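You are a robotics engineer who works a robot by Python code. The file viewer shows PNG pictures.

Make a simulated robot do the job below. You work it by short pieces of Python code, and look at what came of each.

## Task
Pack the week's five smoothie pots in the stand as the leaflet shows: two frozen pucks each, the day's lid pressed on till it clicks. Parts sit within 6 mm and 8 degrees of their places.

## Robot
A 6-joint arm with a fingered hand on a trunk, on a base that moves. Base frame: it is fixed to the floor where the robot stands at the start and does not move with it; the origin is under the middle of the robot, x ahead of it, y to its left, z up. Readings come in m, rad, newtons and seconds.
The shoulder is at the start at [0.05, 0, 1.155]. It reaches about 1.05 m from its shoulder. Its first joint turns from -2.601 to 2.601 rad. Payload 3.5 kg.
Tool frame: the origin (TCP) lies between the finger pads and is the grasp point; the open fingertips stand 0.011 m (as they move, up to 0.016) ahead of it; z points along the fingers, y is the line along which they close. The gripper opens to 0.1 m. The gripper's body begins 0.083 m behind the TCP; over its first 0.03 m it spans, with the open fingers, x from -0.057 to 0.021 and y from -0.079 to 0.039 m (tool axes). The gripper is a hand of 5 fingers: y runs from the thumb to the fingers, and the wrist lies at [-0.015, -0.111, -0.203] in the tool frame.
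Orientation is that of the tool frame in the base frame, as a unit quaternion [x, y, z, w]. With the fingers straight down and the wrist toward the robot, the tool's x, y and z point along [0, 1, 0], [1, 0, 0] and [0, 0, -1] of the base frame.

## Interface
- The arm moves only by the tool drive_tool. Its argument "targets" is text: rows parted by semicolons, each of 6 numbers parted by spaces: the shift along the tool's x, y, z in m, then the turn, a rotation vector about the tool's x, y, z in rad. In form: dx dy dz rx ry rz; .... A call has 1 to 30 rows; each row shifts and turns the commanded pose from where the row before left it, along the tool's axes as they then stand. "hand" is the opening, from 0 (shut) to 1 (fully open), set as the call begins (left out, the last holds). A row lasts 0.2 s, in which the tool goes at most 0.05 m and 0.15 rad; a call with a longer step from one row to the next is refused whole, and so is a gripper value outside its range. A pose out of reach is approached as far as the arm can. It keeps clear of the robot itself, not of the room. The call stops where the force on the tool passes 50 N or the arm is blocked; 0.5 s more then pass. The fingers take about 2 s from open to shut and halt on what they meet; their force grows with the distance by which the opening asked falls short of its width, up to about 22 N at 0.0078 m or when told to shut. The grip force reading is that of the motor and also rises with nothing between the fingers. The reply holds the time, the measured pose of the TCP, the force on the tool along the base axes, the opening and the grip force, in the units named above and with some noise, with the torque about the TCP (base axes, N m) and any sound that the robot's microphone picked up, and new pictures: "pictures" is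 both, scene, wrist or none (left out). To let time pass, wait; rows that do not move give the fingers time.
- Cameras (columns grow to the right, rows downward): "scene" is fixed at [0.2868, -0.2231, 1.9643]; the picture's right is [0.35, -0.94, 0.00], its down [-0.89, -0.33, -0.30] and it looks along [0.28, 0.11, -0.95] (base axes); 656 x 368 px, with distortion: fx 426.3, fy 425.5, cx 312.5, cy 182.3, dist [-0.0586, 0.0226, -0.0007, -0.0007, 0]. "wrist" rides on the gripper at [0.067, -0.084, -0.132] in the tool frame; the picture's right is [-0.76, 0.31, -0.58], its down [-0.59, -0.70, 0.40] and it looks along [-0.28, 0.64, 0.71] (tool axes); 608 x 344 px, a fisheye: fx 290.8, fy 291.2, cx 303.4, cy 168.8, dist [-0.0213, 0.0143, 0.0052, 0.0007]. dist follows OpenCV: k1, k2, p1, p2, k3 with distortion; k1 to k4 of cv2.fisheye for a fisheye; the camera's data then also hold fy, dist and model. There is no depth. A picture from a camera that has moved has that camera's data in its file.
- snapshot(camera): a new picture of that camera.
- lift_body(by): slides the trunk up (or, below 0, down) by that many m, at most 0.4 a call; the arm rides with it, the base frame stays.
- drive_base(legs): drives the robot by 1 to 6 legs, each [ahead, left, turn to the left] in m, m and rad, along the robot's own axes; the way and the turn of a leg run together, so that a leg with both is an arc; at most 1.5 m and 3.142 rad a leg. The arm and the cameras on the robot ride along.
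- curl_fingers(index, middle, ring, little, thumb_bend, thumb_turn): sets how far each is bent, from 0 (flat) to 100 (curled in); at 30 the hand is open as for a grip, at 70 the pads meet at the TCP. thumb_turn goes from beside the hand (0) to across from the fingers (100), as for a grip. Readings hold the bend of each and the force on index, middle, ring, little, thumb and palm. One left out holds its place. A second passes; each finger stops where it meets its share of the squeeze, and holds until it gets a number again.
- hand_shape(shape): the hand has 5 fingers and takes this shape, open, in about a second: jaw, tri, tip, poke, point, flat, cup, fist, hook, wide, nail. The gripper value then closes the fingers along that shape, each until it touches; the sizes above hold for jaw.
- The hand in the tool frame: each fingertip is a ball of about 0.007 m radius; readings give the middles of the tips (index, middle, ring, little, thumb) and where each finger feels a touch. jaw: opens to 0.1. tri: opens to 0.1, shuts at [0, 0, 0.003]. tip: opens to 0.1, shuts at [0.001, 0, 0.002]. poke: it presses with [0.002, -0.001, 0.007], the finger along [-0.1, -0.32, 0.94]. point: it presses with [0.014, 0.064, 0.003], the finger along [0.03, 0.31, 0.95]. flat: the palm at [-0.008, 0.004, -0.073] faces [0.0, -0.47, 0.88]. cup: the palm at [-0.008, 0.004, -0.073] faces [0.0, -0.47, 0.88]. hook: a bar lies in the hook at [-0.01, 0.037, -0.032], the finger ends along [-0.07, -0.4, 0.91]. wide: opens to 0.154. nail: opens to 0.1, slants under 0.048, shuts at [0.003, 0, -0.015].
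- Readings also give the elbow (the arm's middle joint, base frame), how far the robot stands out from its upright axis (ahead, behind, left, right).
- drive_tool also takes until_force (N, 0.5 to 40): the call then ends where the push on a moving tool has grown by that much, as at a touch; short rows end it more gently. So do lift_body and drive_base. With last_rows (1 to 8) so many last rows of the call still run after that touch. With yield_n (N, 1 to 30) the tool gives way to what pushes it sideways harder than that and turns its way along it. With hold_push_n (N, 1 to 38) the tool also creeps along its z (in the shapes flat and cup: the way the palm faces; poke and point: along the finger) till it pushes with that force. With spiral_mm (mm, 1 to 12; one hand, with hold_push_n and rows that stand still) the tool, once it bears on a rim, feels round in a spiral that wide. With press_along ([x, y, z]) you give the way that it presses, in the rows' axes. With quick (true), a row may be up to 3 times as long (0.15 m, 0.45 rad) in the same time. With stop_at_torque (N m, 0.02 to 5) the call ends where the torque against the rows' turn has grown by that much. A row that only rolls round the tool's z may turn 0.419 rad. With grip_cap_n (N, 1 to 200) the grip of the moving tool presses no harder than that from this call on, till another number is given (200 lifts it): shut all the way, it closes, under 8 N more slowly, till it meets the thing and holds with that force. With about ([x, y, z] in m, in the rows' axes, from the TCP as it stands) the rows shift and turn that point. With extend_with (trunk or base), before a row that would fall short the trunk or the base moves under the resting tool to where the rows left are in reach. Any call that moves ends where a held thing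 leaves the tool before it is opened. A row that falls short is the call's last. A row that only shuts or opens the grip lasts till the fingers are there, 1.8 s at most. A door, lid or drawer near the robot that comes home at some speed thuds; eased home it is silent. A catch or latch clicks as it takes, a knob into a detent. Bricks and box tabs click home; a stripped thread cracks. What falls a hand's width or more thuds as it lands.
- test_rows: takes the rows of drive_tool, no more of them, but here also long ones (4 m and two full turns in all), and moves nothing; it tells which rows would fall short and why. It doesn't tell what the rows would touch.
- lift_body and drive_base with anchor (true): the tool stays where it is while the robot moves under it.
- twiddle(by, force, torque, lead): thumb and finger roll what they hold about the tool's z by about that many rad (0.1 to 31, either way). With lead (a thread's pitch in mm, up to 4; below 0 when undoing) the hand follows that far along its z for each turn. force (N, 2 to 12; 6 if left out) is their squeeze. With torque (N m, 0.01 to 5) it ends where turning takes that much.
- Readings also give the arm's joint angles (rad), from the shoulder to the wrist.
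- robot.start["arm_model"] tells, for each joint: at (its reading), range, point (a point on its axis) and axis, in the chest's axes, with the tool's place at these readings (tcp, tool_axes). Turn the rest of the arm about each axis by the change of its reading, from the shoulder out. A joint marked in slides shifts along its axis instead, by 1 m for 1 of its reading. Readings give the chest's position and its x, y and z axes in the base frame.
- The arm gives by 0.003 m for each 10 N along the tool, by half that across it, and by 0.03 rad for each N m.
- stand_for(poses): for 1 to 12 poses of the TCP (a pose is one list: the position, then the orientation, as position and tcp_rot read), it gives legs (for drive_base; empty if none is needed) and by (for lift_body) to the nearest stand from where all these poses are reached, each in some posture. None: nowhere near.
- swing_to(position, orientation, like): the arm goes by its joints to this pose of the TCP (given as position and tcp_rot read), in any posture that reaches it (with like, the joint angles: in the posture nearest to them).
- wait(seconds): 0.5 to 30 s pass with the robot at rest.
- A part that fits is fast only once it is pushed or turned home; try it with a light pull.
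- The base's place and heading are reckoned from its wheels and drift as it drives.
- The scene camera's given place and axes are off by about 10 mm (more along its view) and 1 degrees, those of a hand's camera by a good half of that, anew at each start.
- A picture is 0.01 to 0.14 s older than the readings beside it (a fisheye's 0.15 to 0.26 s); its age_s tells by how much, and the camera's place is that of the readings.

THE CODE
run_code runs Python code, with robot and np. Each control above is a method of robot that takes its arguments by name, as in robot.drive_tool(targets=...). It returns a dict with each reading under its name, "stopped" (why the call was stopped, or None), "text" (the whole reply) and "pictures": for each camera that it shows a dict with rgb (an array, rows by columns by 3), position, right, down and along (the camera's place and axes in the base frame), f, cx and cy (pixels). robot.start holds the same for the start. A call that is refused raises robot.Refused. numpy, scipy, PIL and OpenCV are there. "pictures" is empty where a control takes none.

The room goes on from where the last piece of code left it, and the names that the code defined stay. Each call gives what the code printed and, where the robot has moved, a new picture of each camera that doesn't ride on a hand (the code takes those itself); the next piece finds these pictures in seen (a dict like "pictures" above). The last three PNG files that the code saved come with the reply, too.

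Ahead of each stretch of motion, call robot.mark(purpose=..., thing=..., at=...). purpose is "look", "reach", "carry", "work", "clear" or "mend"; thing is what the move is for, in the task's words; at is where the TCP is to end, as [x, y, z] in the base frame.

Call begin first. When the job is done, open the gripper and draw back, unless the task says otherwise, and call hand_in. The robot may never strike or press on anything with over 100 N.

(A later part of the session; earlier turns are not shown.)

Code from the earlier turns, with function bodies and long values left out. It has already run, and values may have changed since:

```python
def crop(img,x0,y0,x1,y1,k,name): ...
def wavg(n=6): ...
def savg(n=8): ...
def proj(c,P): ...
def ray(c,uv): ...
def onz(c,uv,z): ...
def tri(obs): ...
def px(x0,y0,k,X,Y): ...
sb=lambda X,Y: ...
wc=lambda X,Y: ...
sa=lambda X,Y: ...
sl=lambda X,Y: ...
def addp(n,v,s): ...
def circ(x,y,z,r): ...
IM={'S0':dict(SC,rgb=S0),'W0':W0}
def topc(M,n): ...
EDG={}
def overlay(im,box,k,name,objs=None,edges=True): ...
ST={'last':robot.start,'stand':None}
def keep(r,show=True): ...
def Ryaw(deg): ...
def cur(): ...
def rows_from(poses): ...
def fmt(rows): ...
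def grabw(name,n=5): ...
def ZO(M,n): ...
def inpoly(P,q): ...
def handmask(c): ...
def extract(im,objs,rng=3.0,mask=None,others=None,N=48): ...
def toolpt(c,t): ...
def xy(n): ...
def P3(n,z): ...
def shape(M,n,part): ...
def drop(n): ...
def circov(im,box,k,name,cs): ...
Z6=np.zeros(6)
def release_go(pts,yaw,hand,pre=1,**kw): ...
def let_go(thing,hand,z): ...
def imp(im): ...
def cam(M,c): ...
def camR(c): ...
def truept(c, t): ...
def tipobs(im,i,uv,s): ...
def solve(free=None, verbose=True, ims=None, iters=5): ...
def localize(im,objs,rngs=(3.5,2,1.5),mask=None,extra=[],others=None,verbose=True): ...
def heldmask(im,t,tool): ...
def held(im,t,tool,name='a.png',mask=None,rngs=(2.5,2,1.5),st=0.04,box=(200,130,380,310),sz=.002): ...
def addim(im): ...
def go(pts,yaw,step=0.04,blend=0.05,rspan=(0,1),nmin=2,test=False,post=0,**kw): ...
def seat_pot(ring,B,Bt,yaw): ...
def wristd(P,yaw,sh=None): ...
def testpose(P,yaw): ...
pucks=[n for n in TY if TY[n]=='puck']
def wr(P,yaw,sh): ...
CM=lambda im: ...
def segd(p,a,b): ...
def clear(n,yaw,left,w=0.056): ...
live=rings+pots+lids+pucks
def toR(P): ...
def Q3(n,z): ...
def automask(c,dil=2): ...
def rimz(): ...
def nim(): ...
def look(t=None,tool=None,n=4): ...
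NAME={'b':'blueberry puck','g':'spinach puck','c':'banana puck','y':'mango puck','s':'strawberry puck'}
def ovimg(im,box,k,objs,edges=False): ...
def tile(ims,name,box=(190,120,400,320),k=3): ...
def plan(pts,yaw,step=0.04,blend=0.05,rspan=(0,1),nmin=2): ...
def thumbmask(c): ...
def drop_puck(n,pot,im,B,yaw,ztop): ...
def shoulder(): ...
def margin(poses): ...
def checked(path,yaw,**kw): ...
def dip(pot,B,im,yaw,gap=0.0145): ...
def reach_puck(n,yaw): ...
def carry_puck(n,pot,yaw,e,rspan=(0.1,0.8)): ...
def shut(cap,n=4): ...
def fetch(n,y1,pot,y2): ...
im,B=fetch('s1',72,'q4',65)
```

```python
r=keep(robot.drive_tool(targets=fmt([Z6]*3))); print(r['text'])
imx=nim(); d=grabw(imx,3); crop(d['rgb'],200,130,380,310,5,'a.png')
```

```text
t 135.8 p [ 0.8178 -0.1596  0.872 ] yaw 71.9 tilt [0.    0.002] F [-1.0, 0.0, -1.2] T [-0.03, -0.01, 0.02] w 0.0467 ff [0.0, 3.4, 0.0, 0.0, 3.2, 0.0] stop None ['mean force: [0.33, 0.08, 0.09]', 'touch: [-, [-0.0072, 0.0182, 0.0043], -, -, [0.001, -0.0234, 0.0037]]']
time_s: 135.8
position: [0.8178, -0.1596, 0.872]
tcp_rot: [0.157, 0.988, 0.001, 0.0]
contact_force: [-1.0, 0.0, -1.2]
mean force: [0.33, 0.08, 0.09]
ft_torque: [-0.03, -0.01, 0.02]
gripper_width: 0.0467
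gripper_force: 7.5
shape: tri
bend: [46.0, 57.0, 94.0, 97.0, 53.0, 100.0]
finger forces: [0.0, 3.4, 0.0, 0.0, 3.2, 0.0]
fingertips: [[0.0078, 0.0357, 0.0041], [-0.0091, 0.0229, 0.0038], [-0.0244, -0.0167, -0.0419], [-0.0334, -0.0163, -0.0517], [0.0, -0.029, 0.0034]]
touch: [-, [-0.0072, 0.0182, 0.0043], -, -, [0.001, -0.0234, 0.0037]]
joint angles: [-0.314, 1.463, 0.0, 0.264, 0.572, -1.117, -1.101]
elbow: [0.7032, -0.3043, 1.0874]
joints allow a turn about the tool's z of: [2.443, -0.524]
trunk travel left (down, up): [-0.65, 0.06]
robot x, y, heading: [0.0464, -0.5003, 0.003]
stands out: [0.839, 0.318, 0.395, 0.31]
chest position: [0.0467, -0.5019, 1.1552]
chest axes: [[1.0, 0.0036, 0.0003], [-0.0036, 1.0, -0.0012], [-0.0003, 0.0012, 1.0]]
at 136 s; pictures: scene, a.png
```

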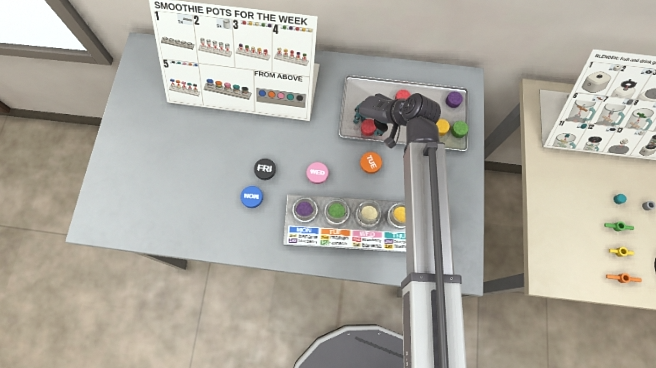

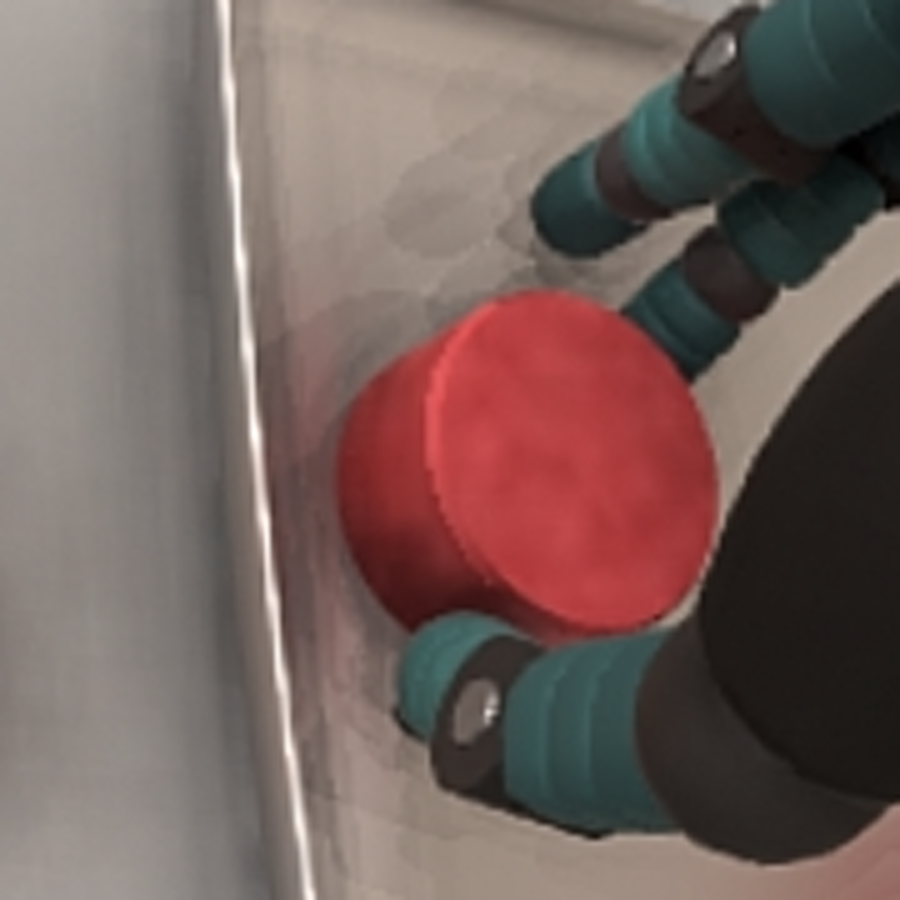

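```python
robot.mark(purpose='mend',thing='strawberry puck',at=cur()[0].tolist())
r=keep(robot.curl_fingers(index=70)); print(r['text'])
imx=nim(); d=grabw(imx,3); crop(d['rgb'],200,130,380,310,5,'a.png')
```

```text
t 136.7 p [ 0.8178 -0.1596  0.872 ] yaw 71.9 tilt [0.    0.002] F [-0.2, 0.6, 0.3] T [0.03, 0.01, -0.01] w 0.0419 ff [0.0, 4.8, 0.0, 0.0, 4.6, 0.0] stop None ['mean force: [0.21, 0.03, 0.01]', 'touch: [-, [-0.0084, 0.0181, 0.0037], -, -, [0.0009, -0.0214, 0.0026]]']
time_s: 136.7
position: [0.8178, -0.1596, 0.872]
tcp_rot: [0.157, 0.988, 0.001, 0.0]
contact_force: [-0.2, 0.6, 0.3]
mean force: [0.21, 0.03, 0.01]
ft_torque: [0.03, 0.01, -0.01]
gripper_width: 0.0419
gripper_force: 4.5
shape: fingers
bend: [51.0, 57.0, 96.0, 99.0, 54.0, 100.0]
finger forces: [0.0, 4.8, 0.0, 0.0, 4.6, 0.0]
fingertips: [[0.008, 0.03, 0.0039], [-0.0091, 0.0229, 0.0038], [-0.0237, -0.0176, -0.046], [-0.0317, -0.0167, -0.055], [0.0015, -0.027, 0.0022]]
touch: [-, [-0.0084, 0.0181, 0.0037], -, -, [0.0009, -0.0214, 0.0026]]
joint angles: [-0.314, 1.463, 0.0, 0.264, 0.572, -1.117, -1.101]
elbow: [0.7032, -0.3043, 1.0874]
trunk travel left (down, up): [-0.65, 0.06]
robot x, y, heading: [0.0464, -0.5003, 0.003]
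stands out: [0.839, 0.318, 0.394, 0.31]
chest position: [0.0467, -0.5019, 1.1552]
chest axes: [[1.0, 0.0036, 0.0003], [-0.0036, 1.0, -0.0012], [-0.0003, 0.0012, 1.0]]
at 137 s; pictures: scene, a.png
```

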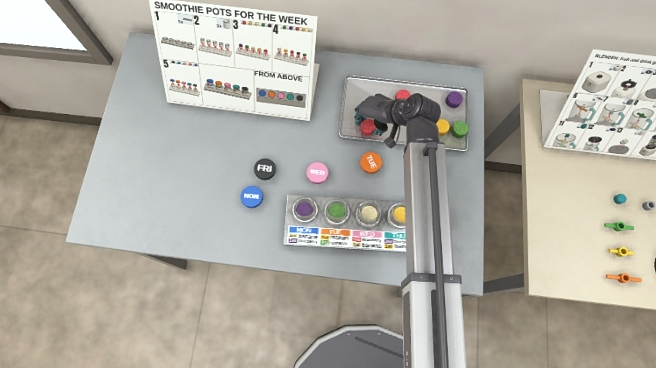

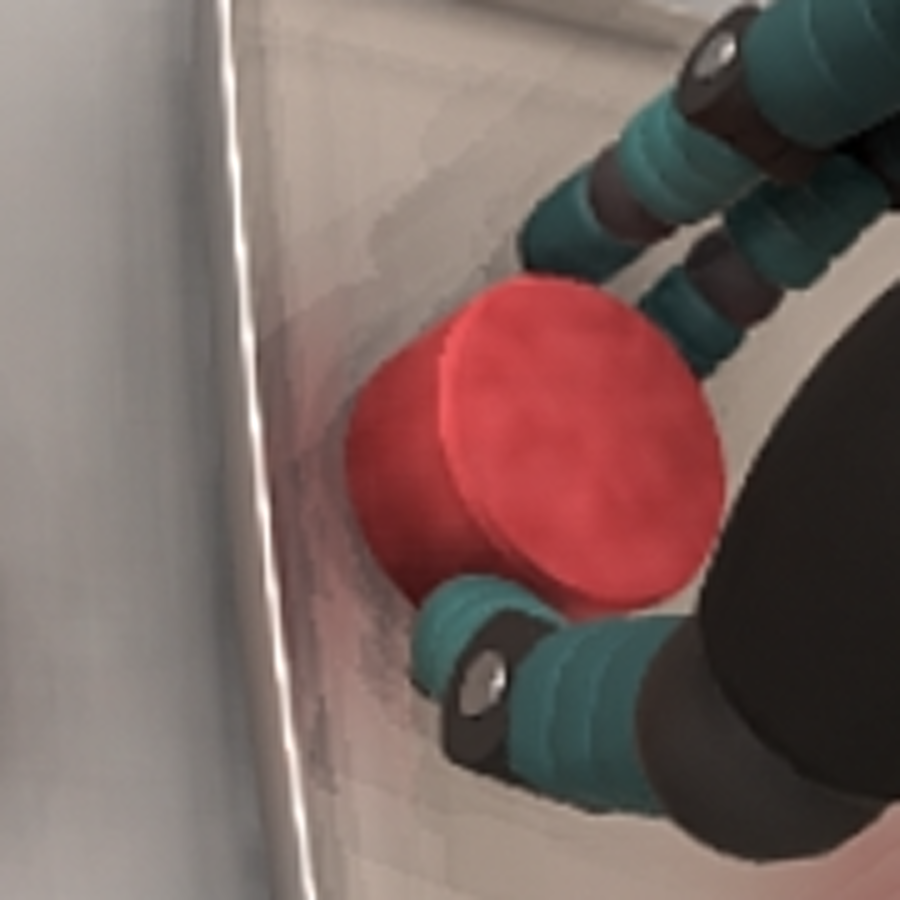

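```python
r=keep(robot.drive_tool(targets=fmt([Z6]*2),hand=0.57)); print(r['shape'],r['bend'],r['fingertips'])
imx=nim(); d=grabw(imx,3)
localize(imx,[n for n in live if n!='s1'],others=live,verbose=False)
for rng in (4,2,1.5):
    extract(imx,['s1'],rng,mask=automask(d))
    sv={k:EDG.pop(k) for k in list(EDG) if k[1]=='s1' and k[0]!=imx}
    solve(free=['s1x','s1y'],ims=[imx],verbose=False)
e=Ryaw(72).T@(P3('s1',0.853)-truept(d,[0,0,0])); print(e); tile([(imx,live)],'a.png',k=5)
```

```text
t 138.4 p [ 0.8178 -0.1596  0.8721] yaw 71.9 tilt [0.    0.002] F [-1.1, -0.2, 0.6] T [0.02, 0.02, -0.02] w 0.0597 ff [0.0, 0.0, 0.1, 0.1, 0.0, 0.1] stop None ['mean force: [0.22, -0.06, 0.15]']
tri [45.0, 47.0, 94.0, 96.0, 46.0, 100.0] [[0.0097, 0.0391, 0.0044], [-0.0091, 0.0361, 0.0039], [-0.0241, -0.0173, -0.0405], [-0.0333, -0.0163, -0.0487], [-0.0003, -0.0362, 0.0038]]
[0.0019 0.     0.0187]
at 138 s; pictures: scene, a.png
```

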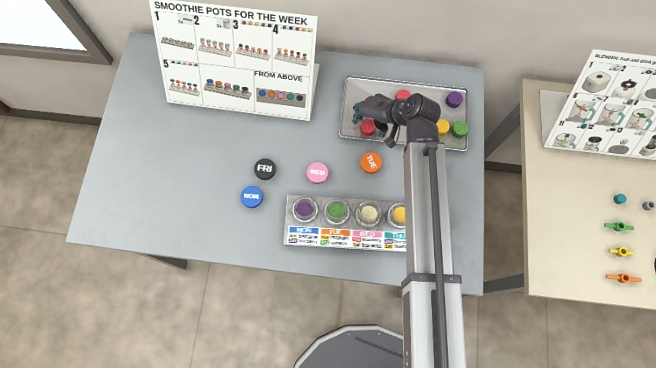

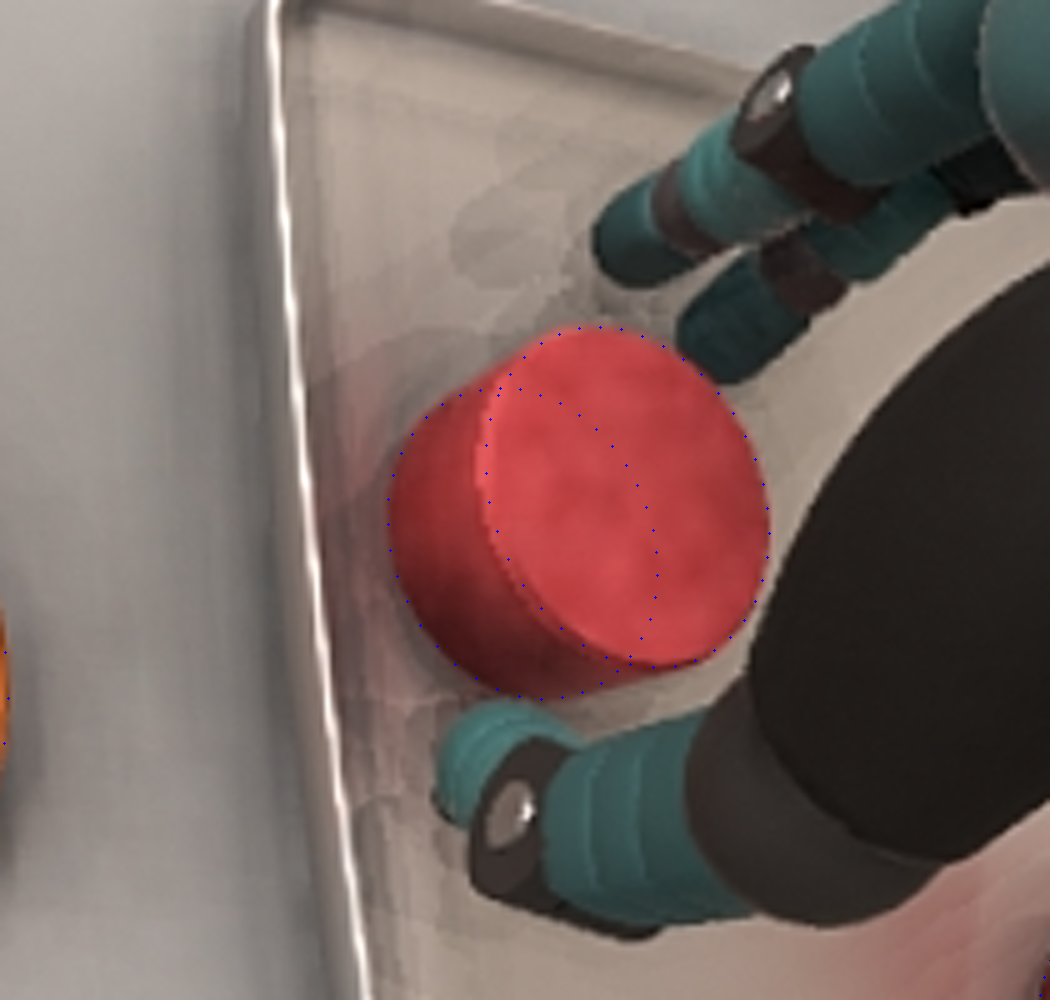

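```python
robot.mark(purpose='reach',thing='strawberry puck',at=cur()[0].tolist())
r=keep(robot.drive_tool(targets=fmt([np.array([0.0015,0.001,0,0,0,0])]+[Z6]*8),hand=0,grip_cap_n=8)); print(r['bend'],r['fingertips'],r['gripper_force'])
imx=nim(); d=grabw(imx,3); crop(d['rgb'],200,130,380,310,5,'a.png')
```

```text
t 140.7 p [ 0.8159 -0.1577  0.872 ] yaw 71.9 tilt [0.    0.002] F [-0.1, -0.2, 0.5] T [-0.02, -0.02, -0.01] w 0.0353 ff [2.2, 3.0, 0.0, 0.0, 5.5, 0.0] stop None ['mean force: [-0.07, 0.01, 0.22]', 'touch: [[0.0069, 0.0152, 0.0038], [-0.008, 0.0162, 0.0047], -, -, [0.0017, -0.0244, 0.0033]]']
[60.0, 59.0, 98.0, 100.0, 55.0, 100.0] [[0.0092, 0.0193, 0.004], [-0.009, 0.0217, 0.0036], [-0.0228, -0.0198, -0.0485], [-0.031, -0.0172, -0.0574], [0.0002, -0.0297, 0.0028]] 6.2
at 141 s; pictures: scene, a.png
```

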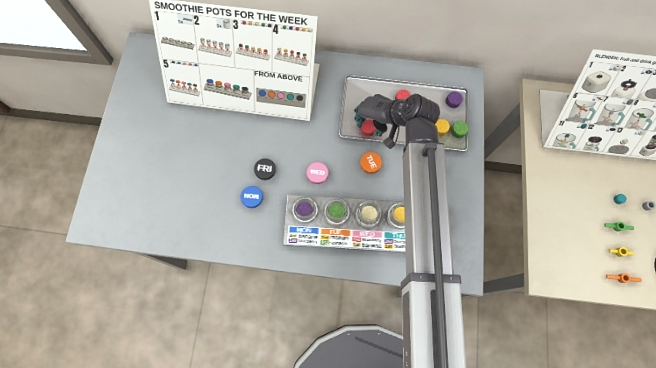

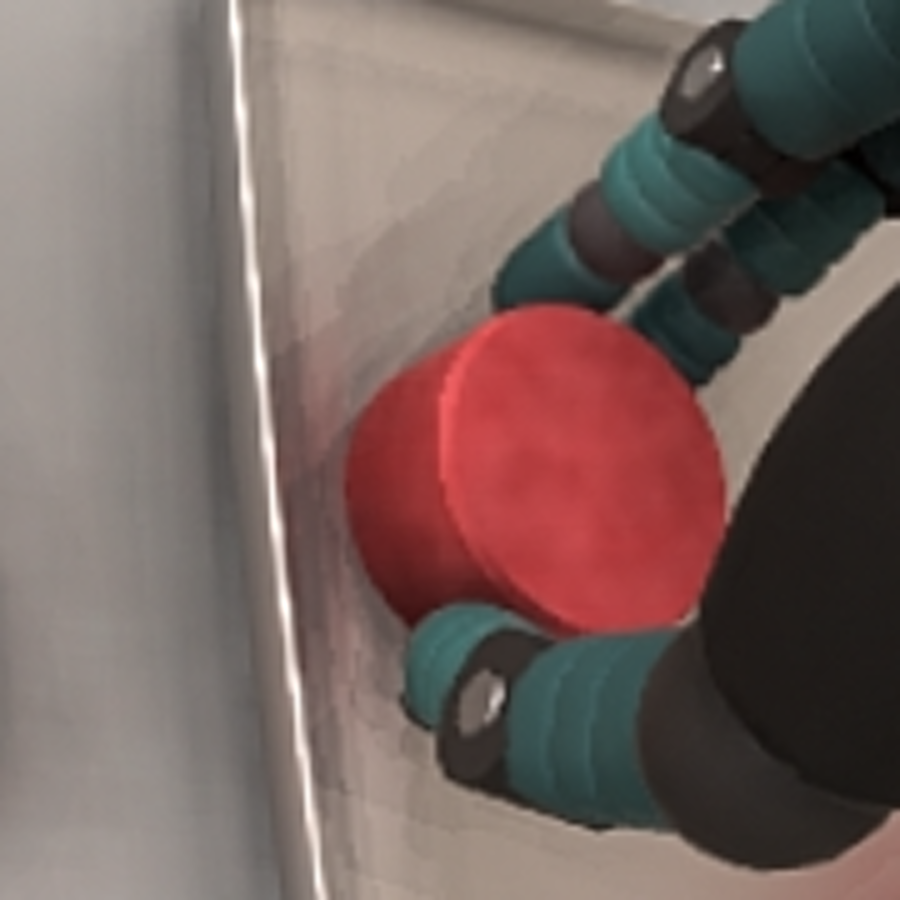

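```python
def carry_puck(n,pot,yaw,e,rspan=(0.1,0.8),grip=True):
    r=shut(8) if grip else ST['last']
    ft=np.array(r['fingertips']); assert abs(ft[0,1]-ft[1,1])<0.005 and 0.028<r['gripper_width']<0.040,'uneven grip'
    live.remove(n); pucks.remove(n)
    cy=((ft[0,1]+ft[1,1])/2+ft[4,1])/2+0.0015
    tool=np.array([e[0]*0.5,cy,float(np.clip(r['position'][2]-0.8532,0.017,0.022))])
    robot.mark(purpose='carry',thing=NAME[n[0]],at=Q3(pot,0.936).tolist())
    p0=cur()[0]; tgt=Q3(pot,0.953)-Ryaw(yaw)@[tool[0],tool[1],0]-[0.0015,0,0]
    checked([[p0[0],p0[1],0.95],[tgt[0],tgt[1],0.978],tgt],yaw,step=0.042,blend=0.04,rspan=rspan,post=1)
    im=look('puck',tool)
    B,lean,Bt=held(im,'puck',tool,name='a.png',sz=.001,st=.025,mask=thumbmask(IM[im])); print('  pot',xy(pot),'guess',tool,'pic-read',(truept(IM[im],[0,0,0])-truept(dict(IM[im],name=None),[0,0,0]))*1000)
    return im,B
im,B=carry_puck('s1','q4',65,[0,0,0],grip=False); tile([(im,live)],'b.png',k=4)
```

```text
t 144.3 p [ 0.6284 -0.3931  0.9545] yaw 64.9 tilt [-0.008  0.002] F [0.5, 0.0, 0.4] T [-0.01, -0.01, -0.03] w 0.0339 ff [3.3, 4.1, 0.0, 0.0, 7.0, 0.1] stop None ['touch: [[0.0059, 0.0145, 0.0039], [-0.007, 0.0153, 0.0043], -, -, [0.0017, -0.0248, 0.0032]]']
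held bottom [ 0.6287 -0.4039  0.9359] tool [-0.0008 -0.0039  0.0192] lean deg [ 0.4 -0.2] sd [0.0006 0.0005 0.0007 0.0206 0.0171]
  pot [ 0.6283 -0.4042] guess [ 0.     -0.0031  0.0188] pic-read [1.3437 0.0056 0.5957]
at 144 s; pictures: scene, a.png, b.png
```

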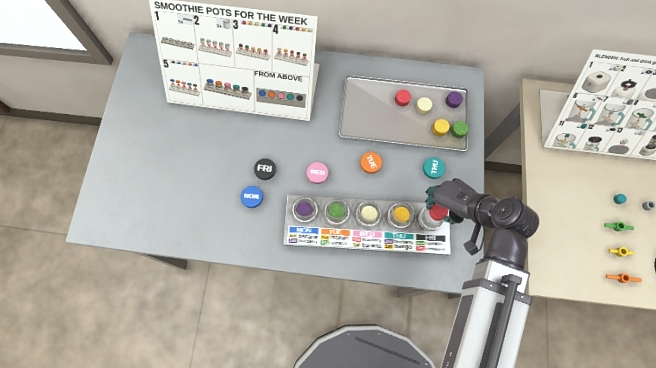

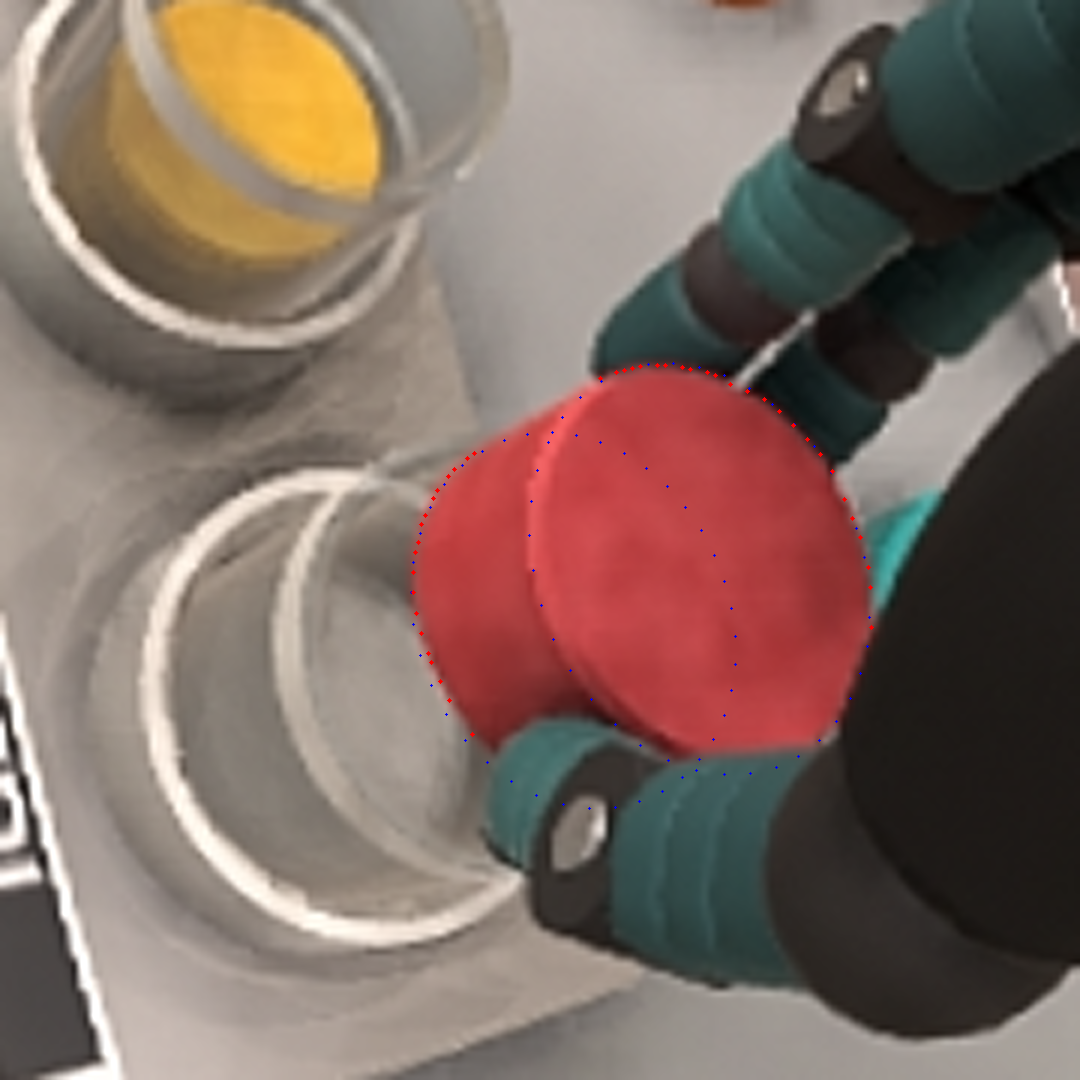

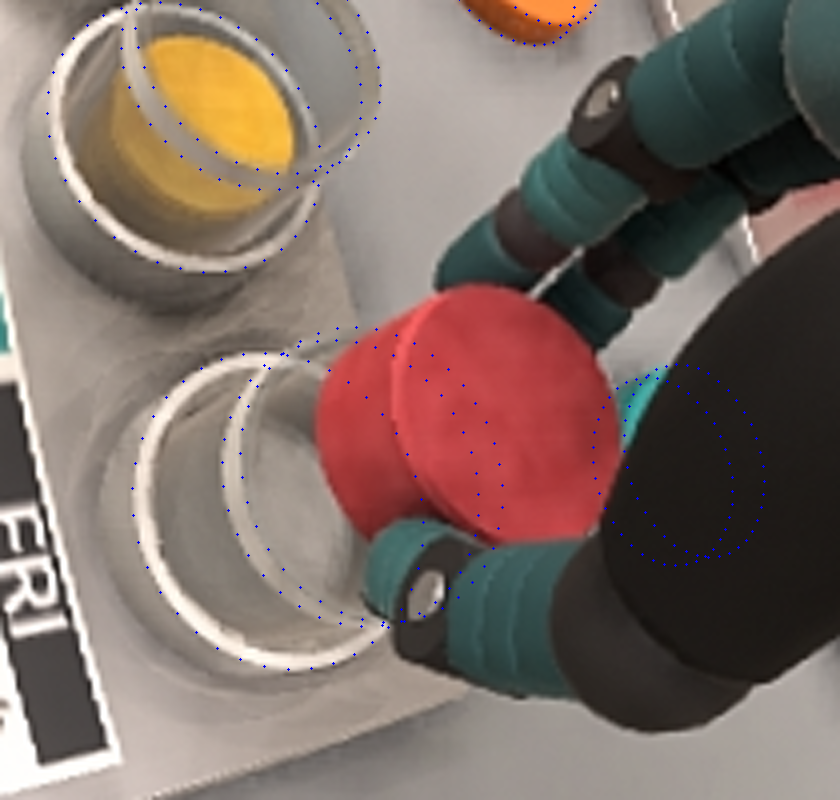

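```python
drop_puck('s1','q4',im,B,65,0.889)
```

```text
shift [-0.4348 -0.2648]
t 146.0 p [ 0.6293 -0.3946  0.9356] yaw 64.9 tilt [ 0.003 -0.007] F [0.2, -0.3, -0.9] T [0.01, -0.01, -0.02] w 0.0339 ff [3.2, 4.1, 0.0, 0.0, 7.1, 0.1] stop None ['touch: [[0.0066, 0.0158, 0.0041], [-0.0072, 0.0159, 0.0036], -, -, [0.001, -0.0241, 0.0037]]']
t 147.7 p [ 0.6292 -0.3946  0.9357] yaw 64.9 tilt [ 0.003 -0.007] F [0.2, 0.0, -0.5] T [0.0, 0.01, 0.0] w 0.0557 ff [0.1, 0.1, 0.1, 0.0, 0.0, 0.0] stop None ['mean force: [-0.08, -0.1, -0.27]']
at 148 s; pictures: scene, b.png
```

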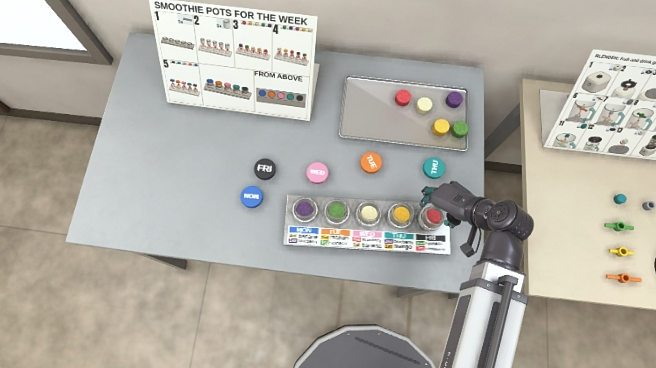

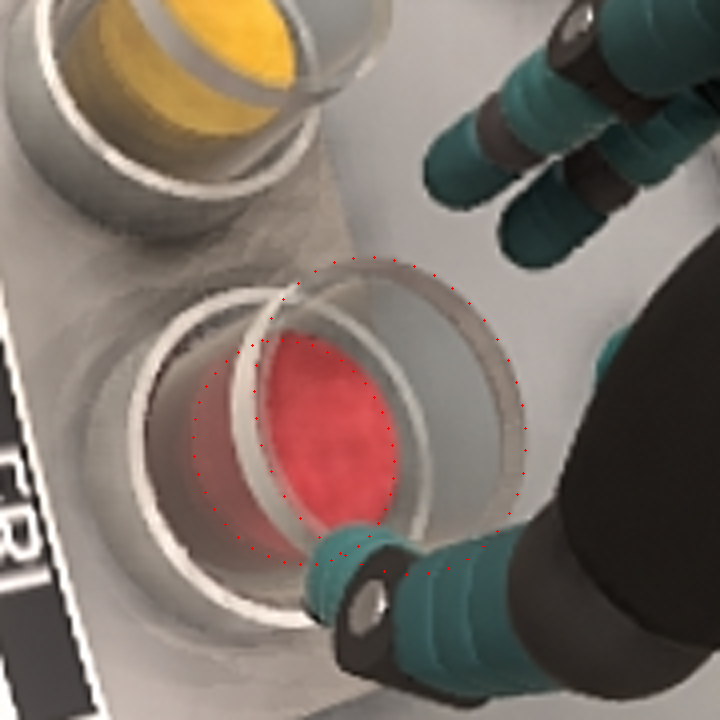

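```python
im,B=fetch('c2',28,'q0',62)
```

```text
t 151.4 p [ 0.9382 -0.283   0.8726] yaw 28.2 tilt [-0.     0.007] F [-0.4, 0.1, -0.7] T [0.0, -0.03, 0.02] w 0.0557 ff [0.0, 0.0, 0.0, 0.1, 0.0, 0.0] stop None []
  puck in tool [-0.0025 -0.0009  0.0171]
t 153.5 p [ 0.9383 -0.283   0.8723] yaw 28.2 tilt [-0.     0.007] F [-0.1, -0.5, -0.4] T [-0.03, 0.0, -0.04] w 0.034 ff [2.6, 3.7, 0.0, 0.0, 6.1, 0.1] stop None ['mean force: [0.09, -0.07, -0.1]', 'touch: [[0.0062, 0.0152, 0.0038], [-0.0077, 0.0165, 0.0043], -, -, [-0.0009, -0.0231, 0.0029]]']
  grip 7.1 [0.0091, 0.0203, 0.0037] [-0.0089, 0.0214, 0.0034] [-0.0007, -0.0293, 0.003]
t 158.0 p [ 0.5266 -0.081   0.9544] yaw 61.8 tilt [0. 0.] F [-0.2, 0.1, 0.5] T [0.01, 0.01, -0.02] w 0.0325 ff [2.4, 4.5, 0.1, 0.1, 7.0, 0.1] stop None ['touch: [[0.007, 0.0149, 0.003], [-0.0084, 0.0167, 0.0043], -, -, [0.0005, -0.0237, 0.0028]]']
held bottom [ 0.5313 -0.0901  0.9337] tool [-0.0029 -0.0017  0.02  ] lean deg [ 1.1 -0.2] sd [0.0006 0.0005 0.0007 0.0206 0.0171]
  pot [ 0.53  -0.092] guess [-0.0012 -0.0027  0.0191] pic-read [ 0.5269 -0.0952 -0.677 ]
at 158 s; pictures: scene, a.png, b.png
```

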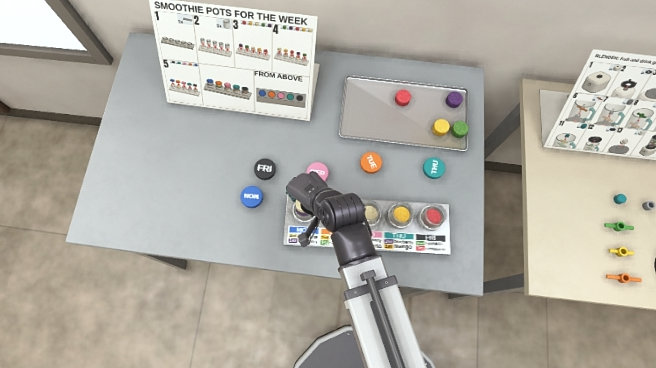

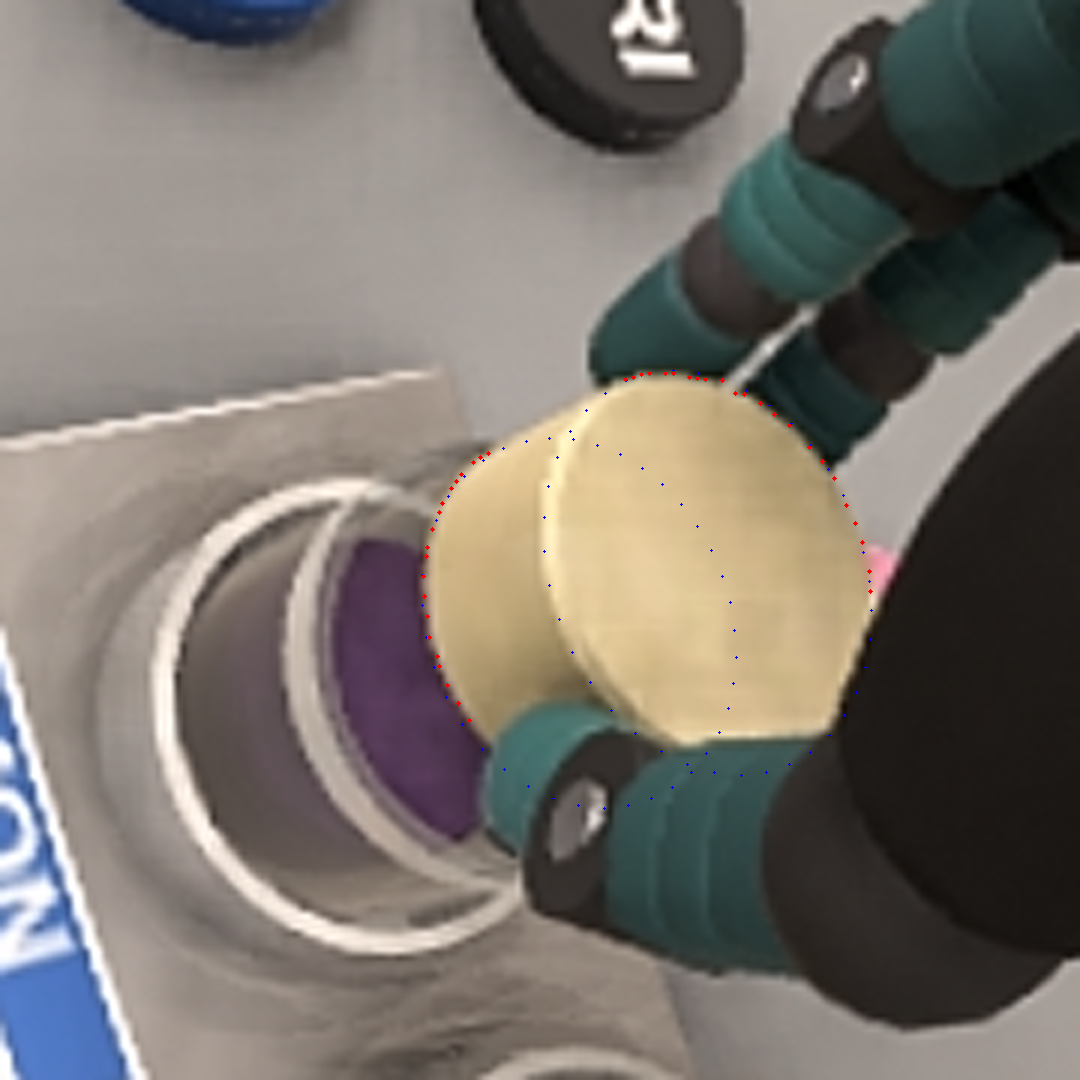

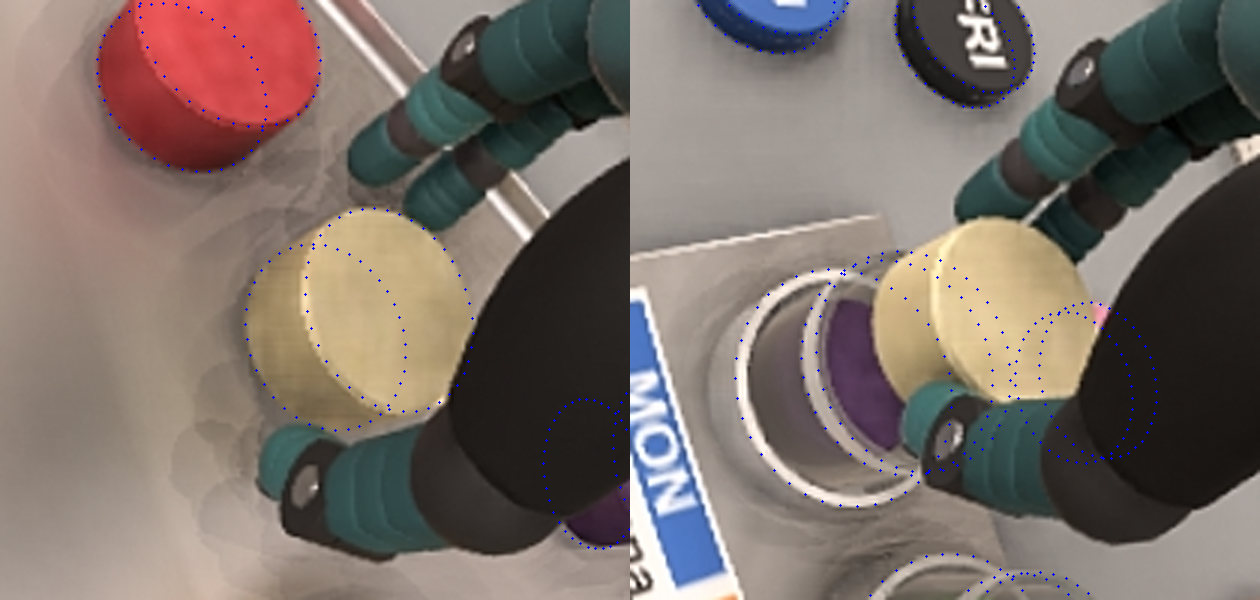

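```python
drop_puck('c2','q0',im,B,62,0.912)
```

```text
shift [-1.3554 -1.856 ]
t 159.4 p [ 0.524  -0.0837  0.9352] yaw 61.8 tilt [ 0.002 -0.   ] F [0.3, 0.3, -0.3] T [-0.01, 0.01, 0.03] w 0.0324 ff [2.2, 5.1, 0.0, 0.0, 7.3, 0.0] stop None ['touch: [[0.0059, 0.0147, 0.0031], [-0.0086, 0.0168, 0.0037], -, -, [-0.0015, -0.0214, 0.0028]]']
t 160.9 p [ 0.5241 -0.0837  0.9354] yaw 61.8 tilt [ 0.002 -0.   ] F [0.2, 0.8, -0.4] T [0.01, -0.01, -0.01] w 0.059 ff [0.0, 0.0, 0.0, 0.1, 0.1, 0.0] stop None ['mean force: [-0.09, -0.05, -0.23]']
at 161 s; pictures: scene, b.png
```

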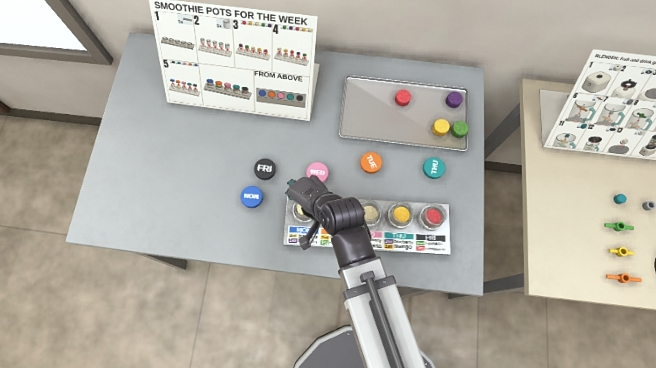

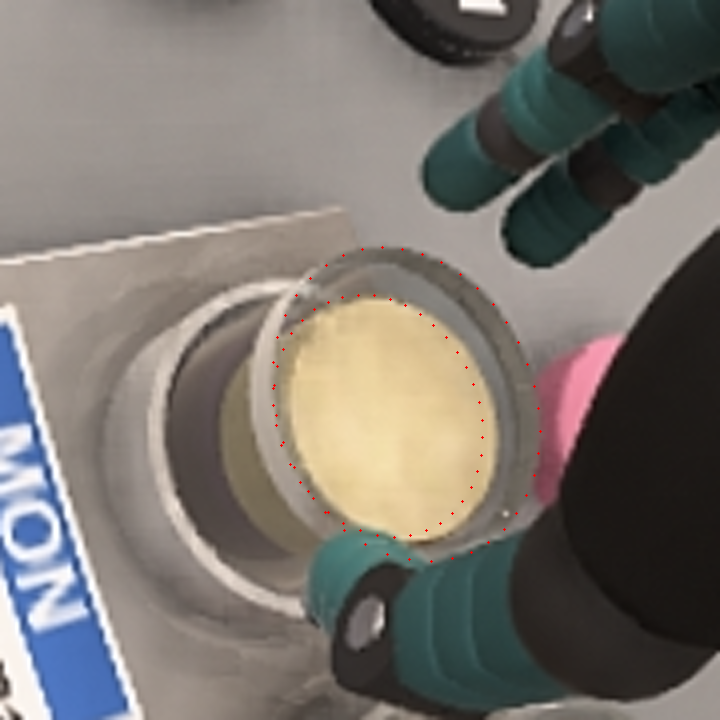

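```python
im,B=fetch('y2',38,'q1',77)
```

```text
t 165.0 p [ 0.8945 -0.3473  0.8717] yaw 38.2 tilt [-0.003 -0.001] F [0.5, 0.0, 0.1] T [0.01, 0.0, -0.04] w 0.0592 ff [0.1, 0.0, 0.0, 0.1, 0.0, 0.0] stop None []
  puck in tool [-0.0003 -0.0024  0.0179]
t 167.1 p [ 0.8928 -0.3457  0.8708] yaw 38.3 tilt [-0.004 -0.   ] F [-0.3, 0.4, 0.5] T [0.02, -0.02, 0.0] w 0.0348 ff [2.9, 3.1, 0.1, 0.0, 5.8, 0.1] stop None ['mean force: [-0.2, 0.15, 0.05]', 'touch: [[0.0062, 0.0173, 0.004], [-0.0079, 0.017, 0.0045], -, -, [-0.001, -0.0227, 0.0035]]']
  grip 7.7 [0.009, 0.0208, 0.004] [-0.0089, 0.0224, 0.0042] [0.0, -0.0282, 0.0028]
t 170.5 p [ 0.5506 -0.1629  0.9538] yaw 77.3 tilt [ 0.002 -0.004] F [0.6, 0.4, -1.4] T [-0.03, 0.02, 0.02] w 0.0335 ff [3.0, 3.7, 0.0, 0.1, 6.6, 0.0] stop None ['touch: [[0.0064, 0.017, 0.0037], [-0.008, 0.0161, 0.0038], -, -, [-0.0009, -0.0219, 0.003]]']
held bottom [ 0.5553 -0.1705  0.9358] tool [-0.0031 -0.001   0.0177] lean deg [-0.1  0.4] sd [0.0005 0.0006 0.0007 0.0196 0.0181]
  pot [ 0.5548 -0.1698] guess [-0.0002 -0.0018  0.0176] pic-read [ 0.0428  0.5281 -0.2593]
at 171 s; pictures: scene, a.png, b.png
```

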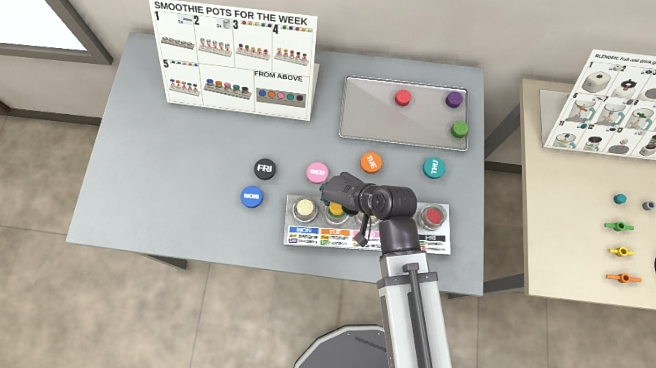

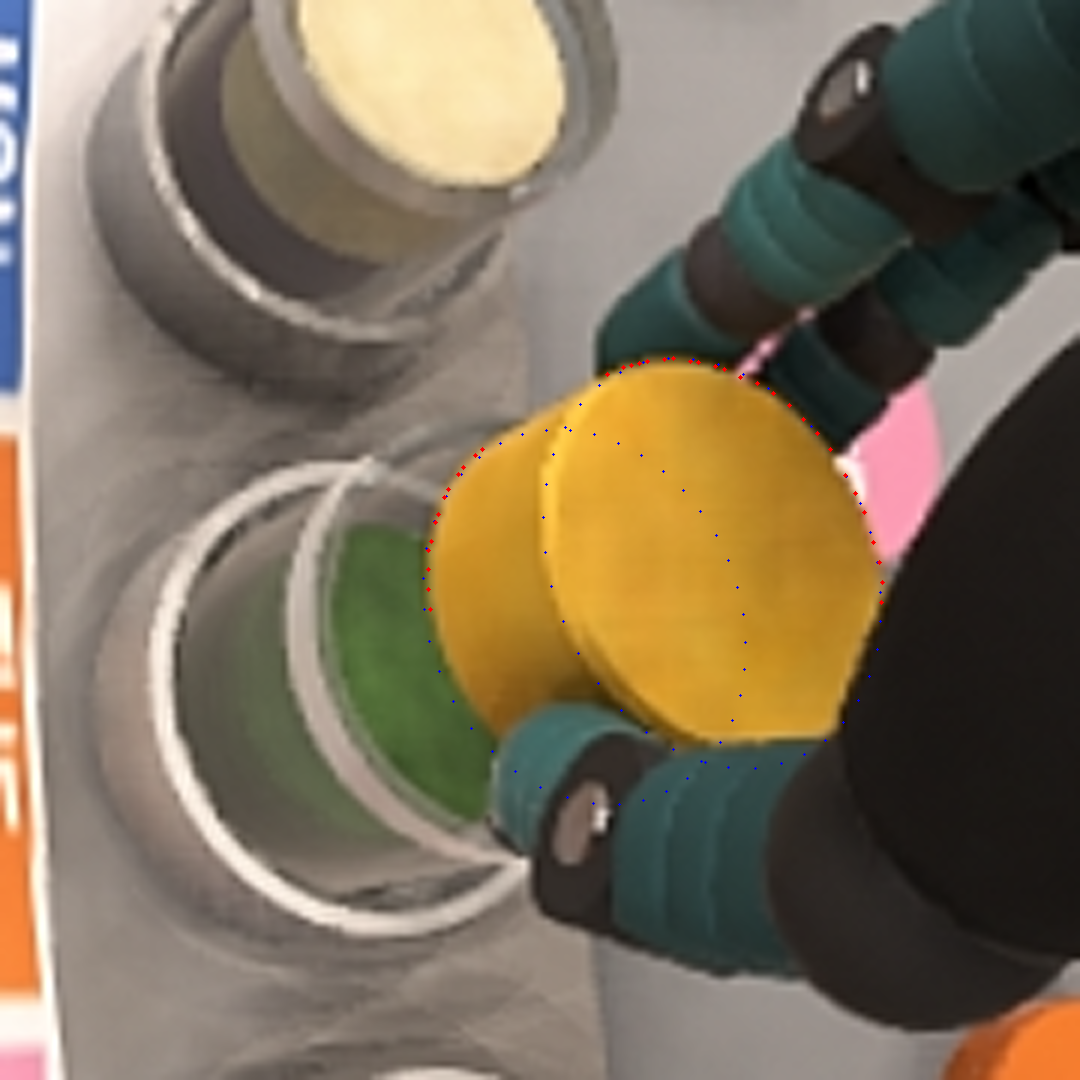

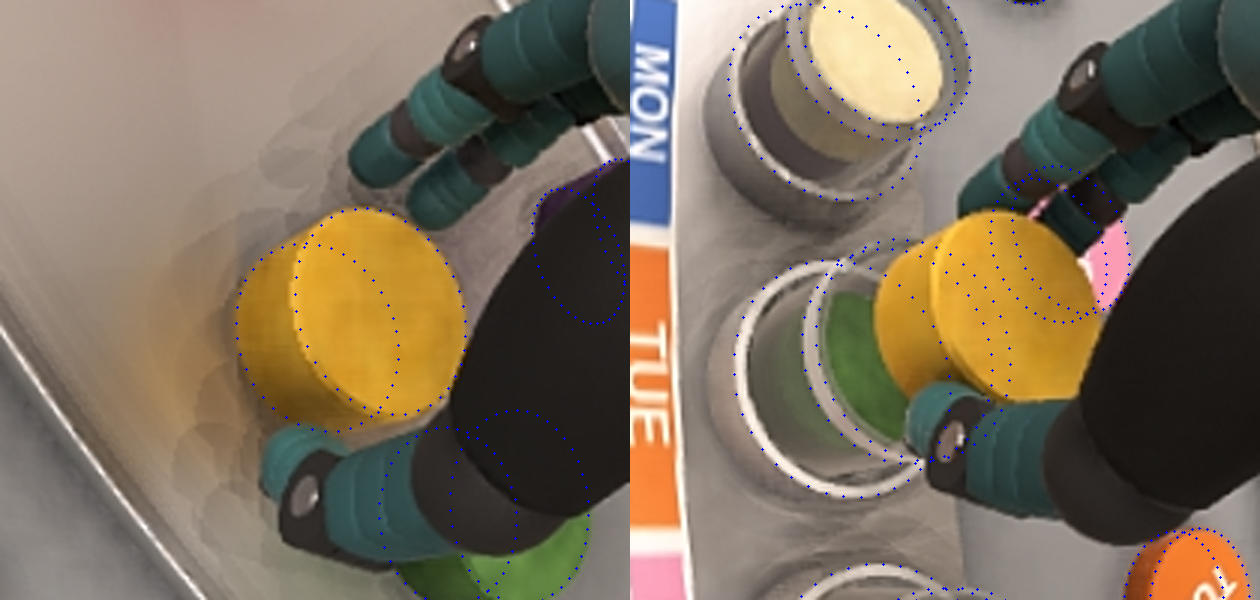

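```python
drop_puck('y2','q1',im,B,77,0.913)
```

```text
shift [-0.5185  0.6455]
t 171.8 p [ 0.5507 -0.162   0.9342] yaw 76.7 tilt [-0.004  0.002] F [-0.3, -0.7, -1.2] T [0.01, -0.01, -0.03] w 0.0335 ff [3.0, 3.8, 0.0, 0.0, 6.5, 0.0] stop None ['touch: [[0.006, 0.0171, 0.004], [-0.0075, 0.0167, 0.0044], -, -, [-0.0007, -0.0221, 0.003]]']
t 173.2 p [ 0.5507 -0.162   0.9345] yaw 76.7 tilt [-0.004  0.002] F [0.2, 0.5, 0.6] T [0.01, -0.03, 0.0] w 0.059 ff [0.1, 0.0, 0.1, 0.1, 0.0, 0.0] stop None ['mean force: [0.05, -0.02, -0.08]']
at 173 s; pictures: scene, b.png
```

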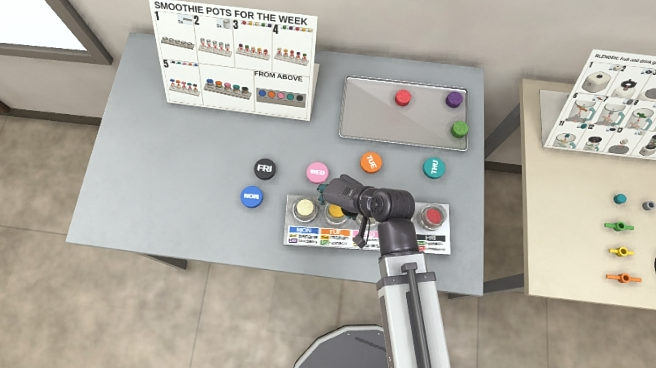

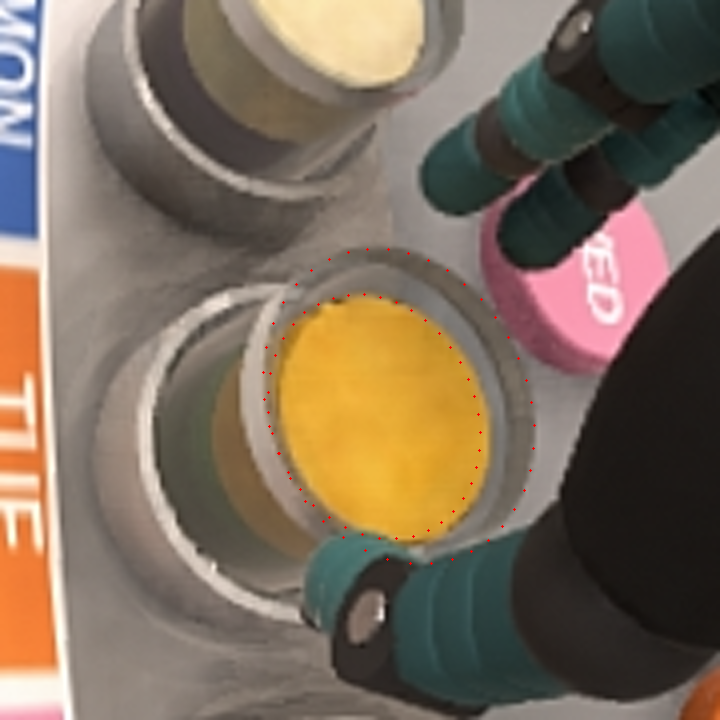

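```python
im,B=fetch('s2',35,'q2',81)
```

```text
t 176.6 p [ 0.9404 -0.2204  0.8753] yaw 35.2 tilt [ 0.006 -0.001] F [0.3, -0.4, 0.6] T [0.01, -0.01, 0.01] w 0.0571 ff [0.1, 0.0, 0.0, 0.1, 0.1, 0.0] stop None []
  puck in tool [-0.0013  0.0008  0.0222]
t 178.7 p [ 0.9403 -0.2203  0.8754] yaw 35.2 tilt [ 0.006 -0.001] F [0.9, 0.9, 0.7] T [-0.05, 0.01, 0.01] w 0.0343 ff [2.8, 3.3, 0.1, 0.1, 5.6, 0.0] stop None ['mean force: [0.38, 0.04, 0.25]', 'touch: [[0.0066, 0.016, 0.003], [-0.0059, 0.0166, 0.004], -, -, [0.0008, -0.0228, 0.0033]]']
  grip 6.5 [0.0082, 0.0212, 0.0035] [-0.0089, 0.0219, 0.0046] [0.0004, -0.0292, 0.0028]
t 182.2 p [ 0.5785 -0.2385  0.9537] yaw 80.7 tilt [-0.004 -0.002] F [-0.1, 0.2, 0.5] T [0.04, 0.0, 0.01] w 0.0346 ff [3.1, 3.9, 0.0, 0.0, 7.3, 0.0] stop None ['touch: [[0.0068, 0.0161, 0.0041], [-0.0077, 0.0162, 0.0039], -, -, [0.0001, -0.0235, 0.0031]]']
held bottom [ 0.5806 -0.2454  0.9312] tool [ 0.0009 -0.0021  0.0221] lean deg [0.7 1. ] sd [0.0004 0.0005 0.0006 0.0197 0.0195]
  pot [ 0.5793 -0.2479] guess [-0.0006 -0.0023  0.022 ] pic-read [ 2.1688  1.6687 -0.3543]
at 182 s; pictures: scene, a.png, b.png
```

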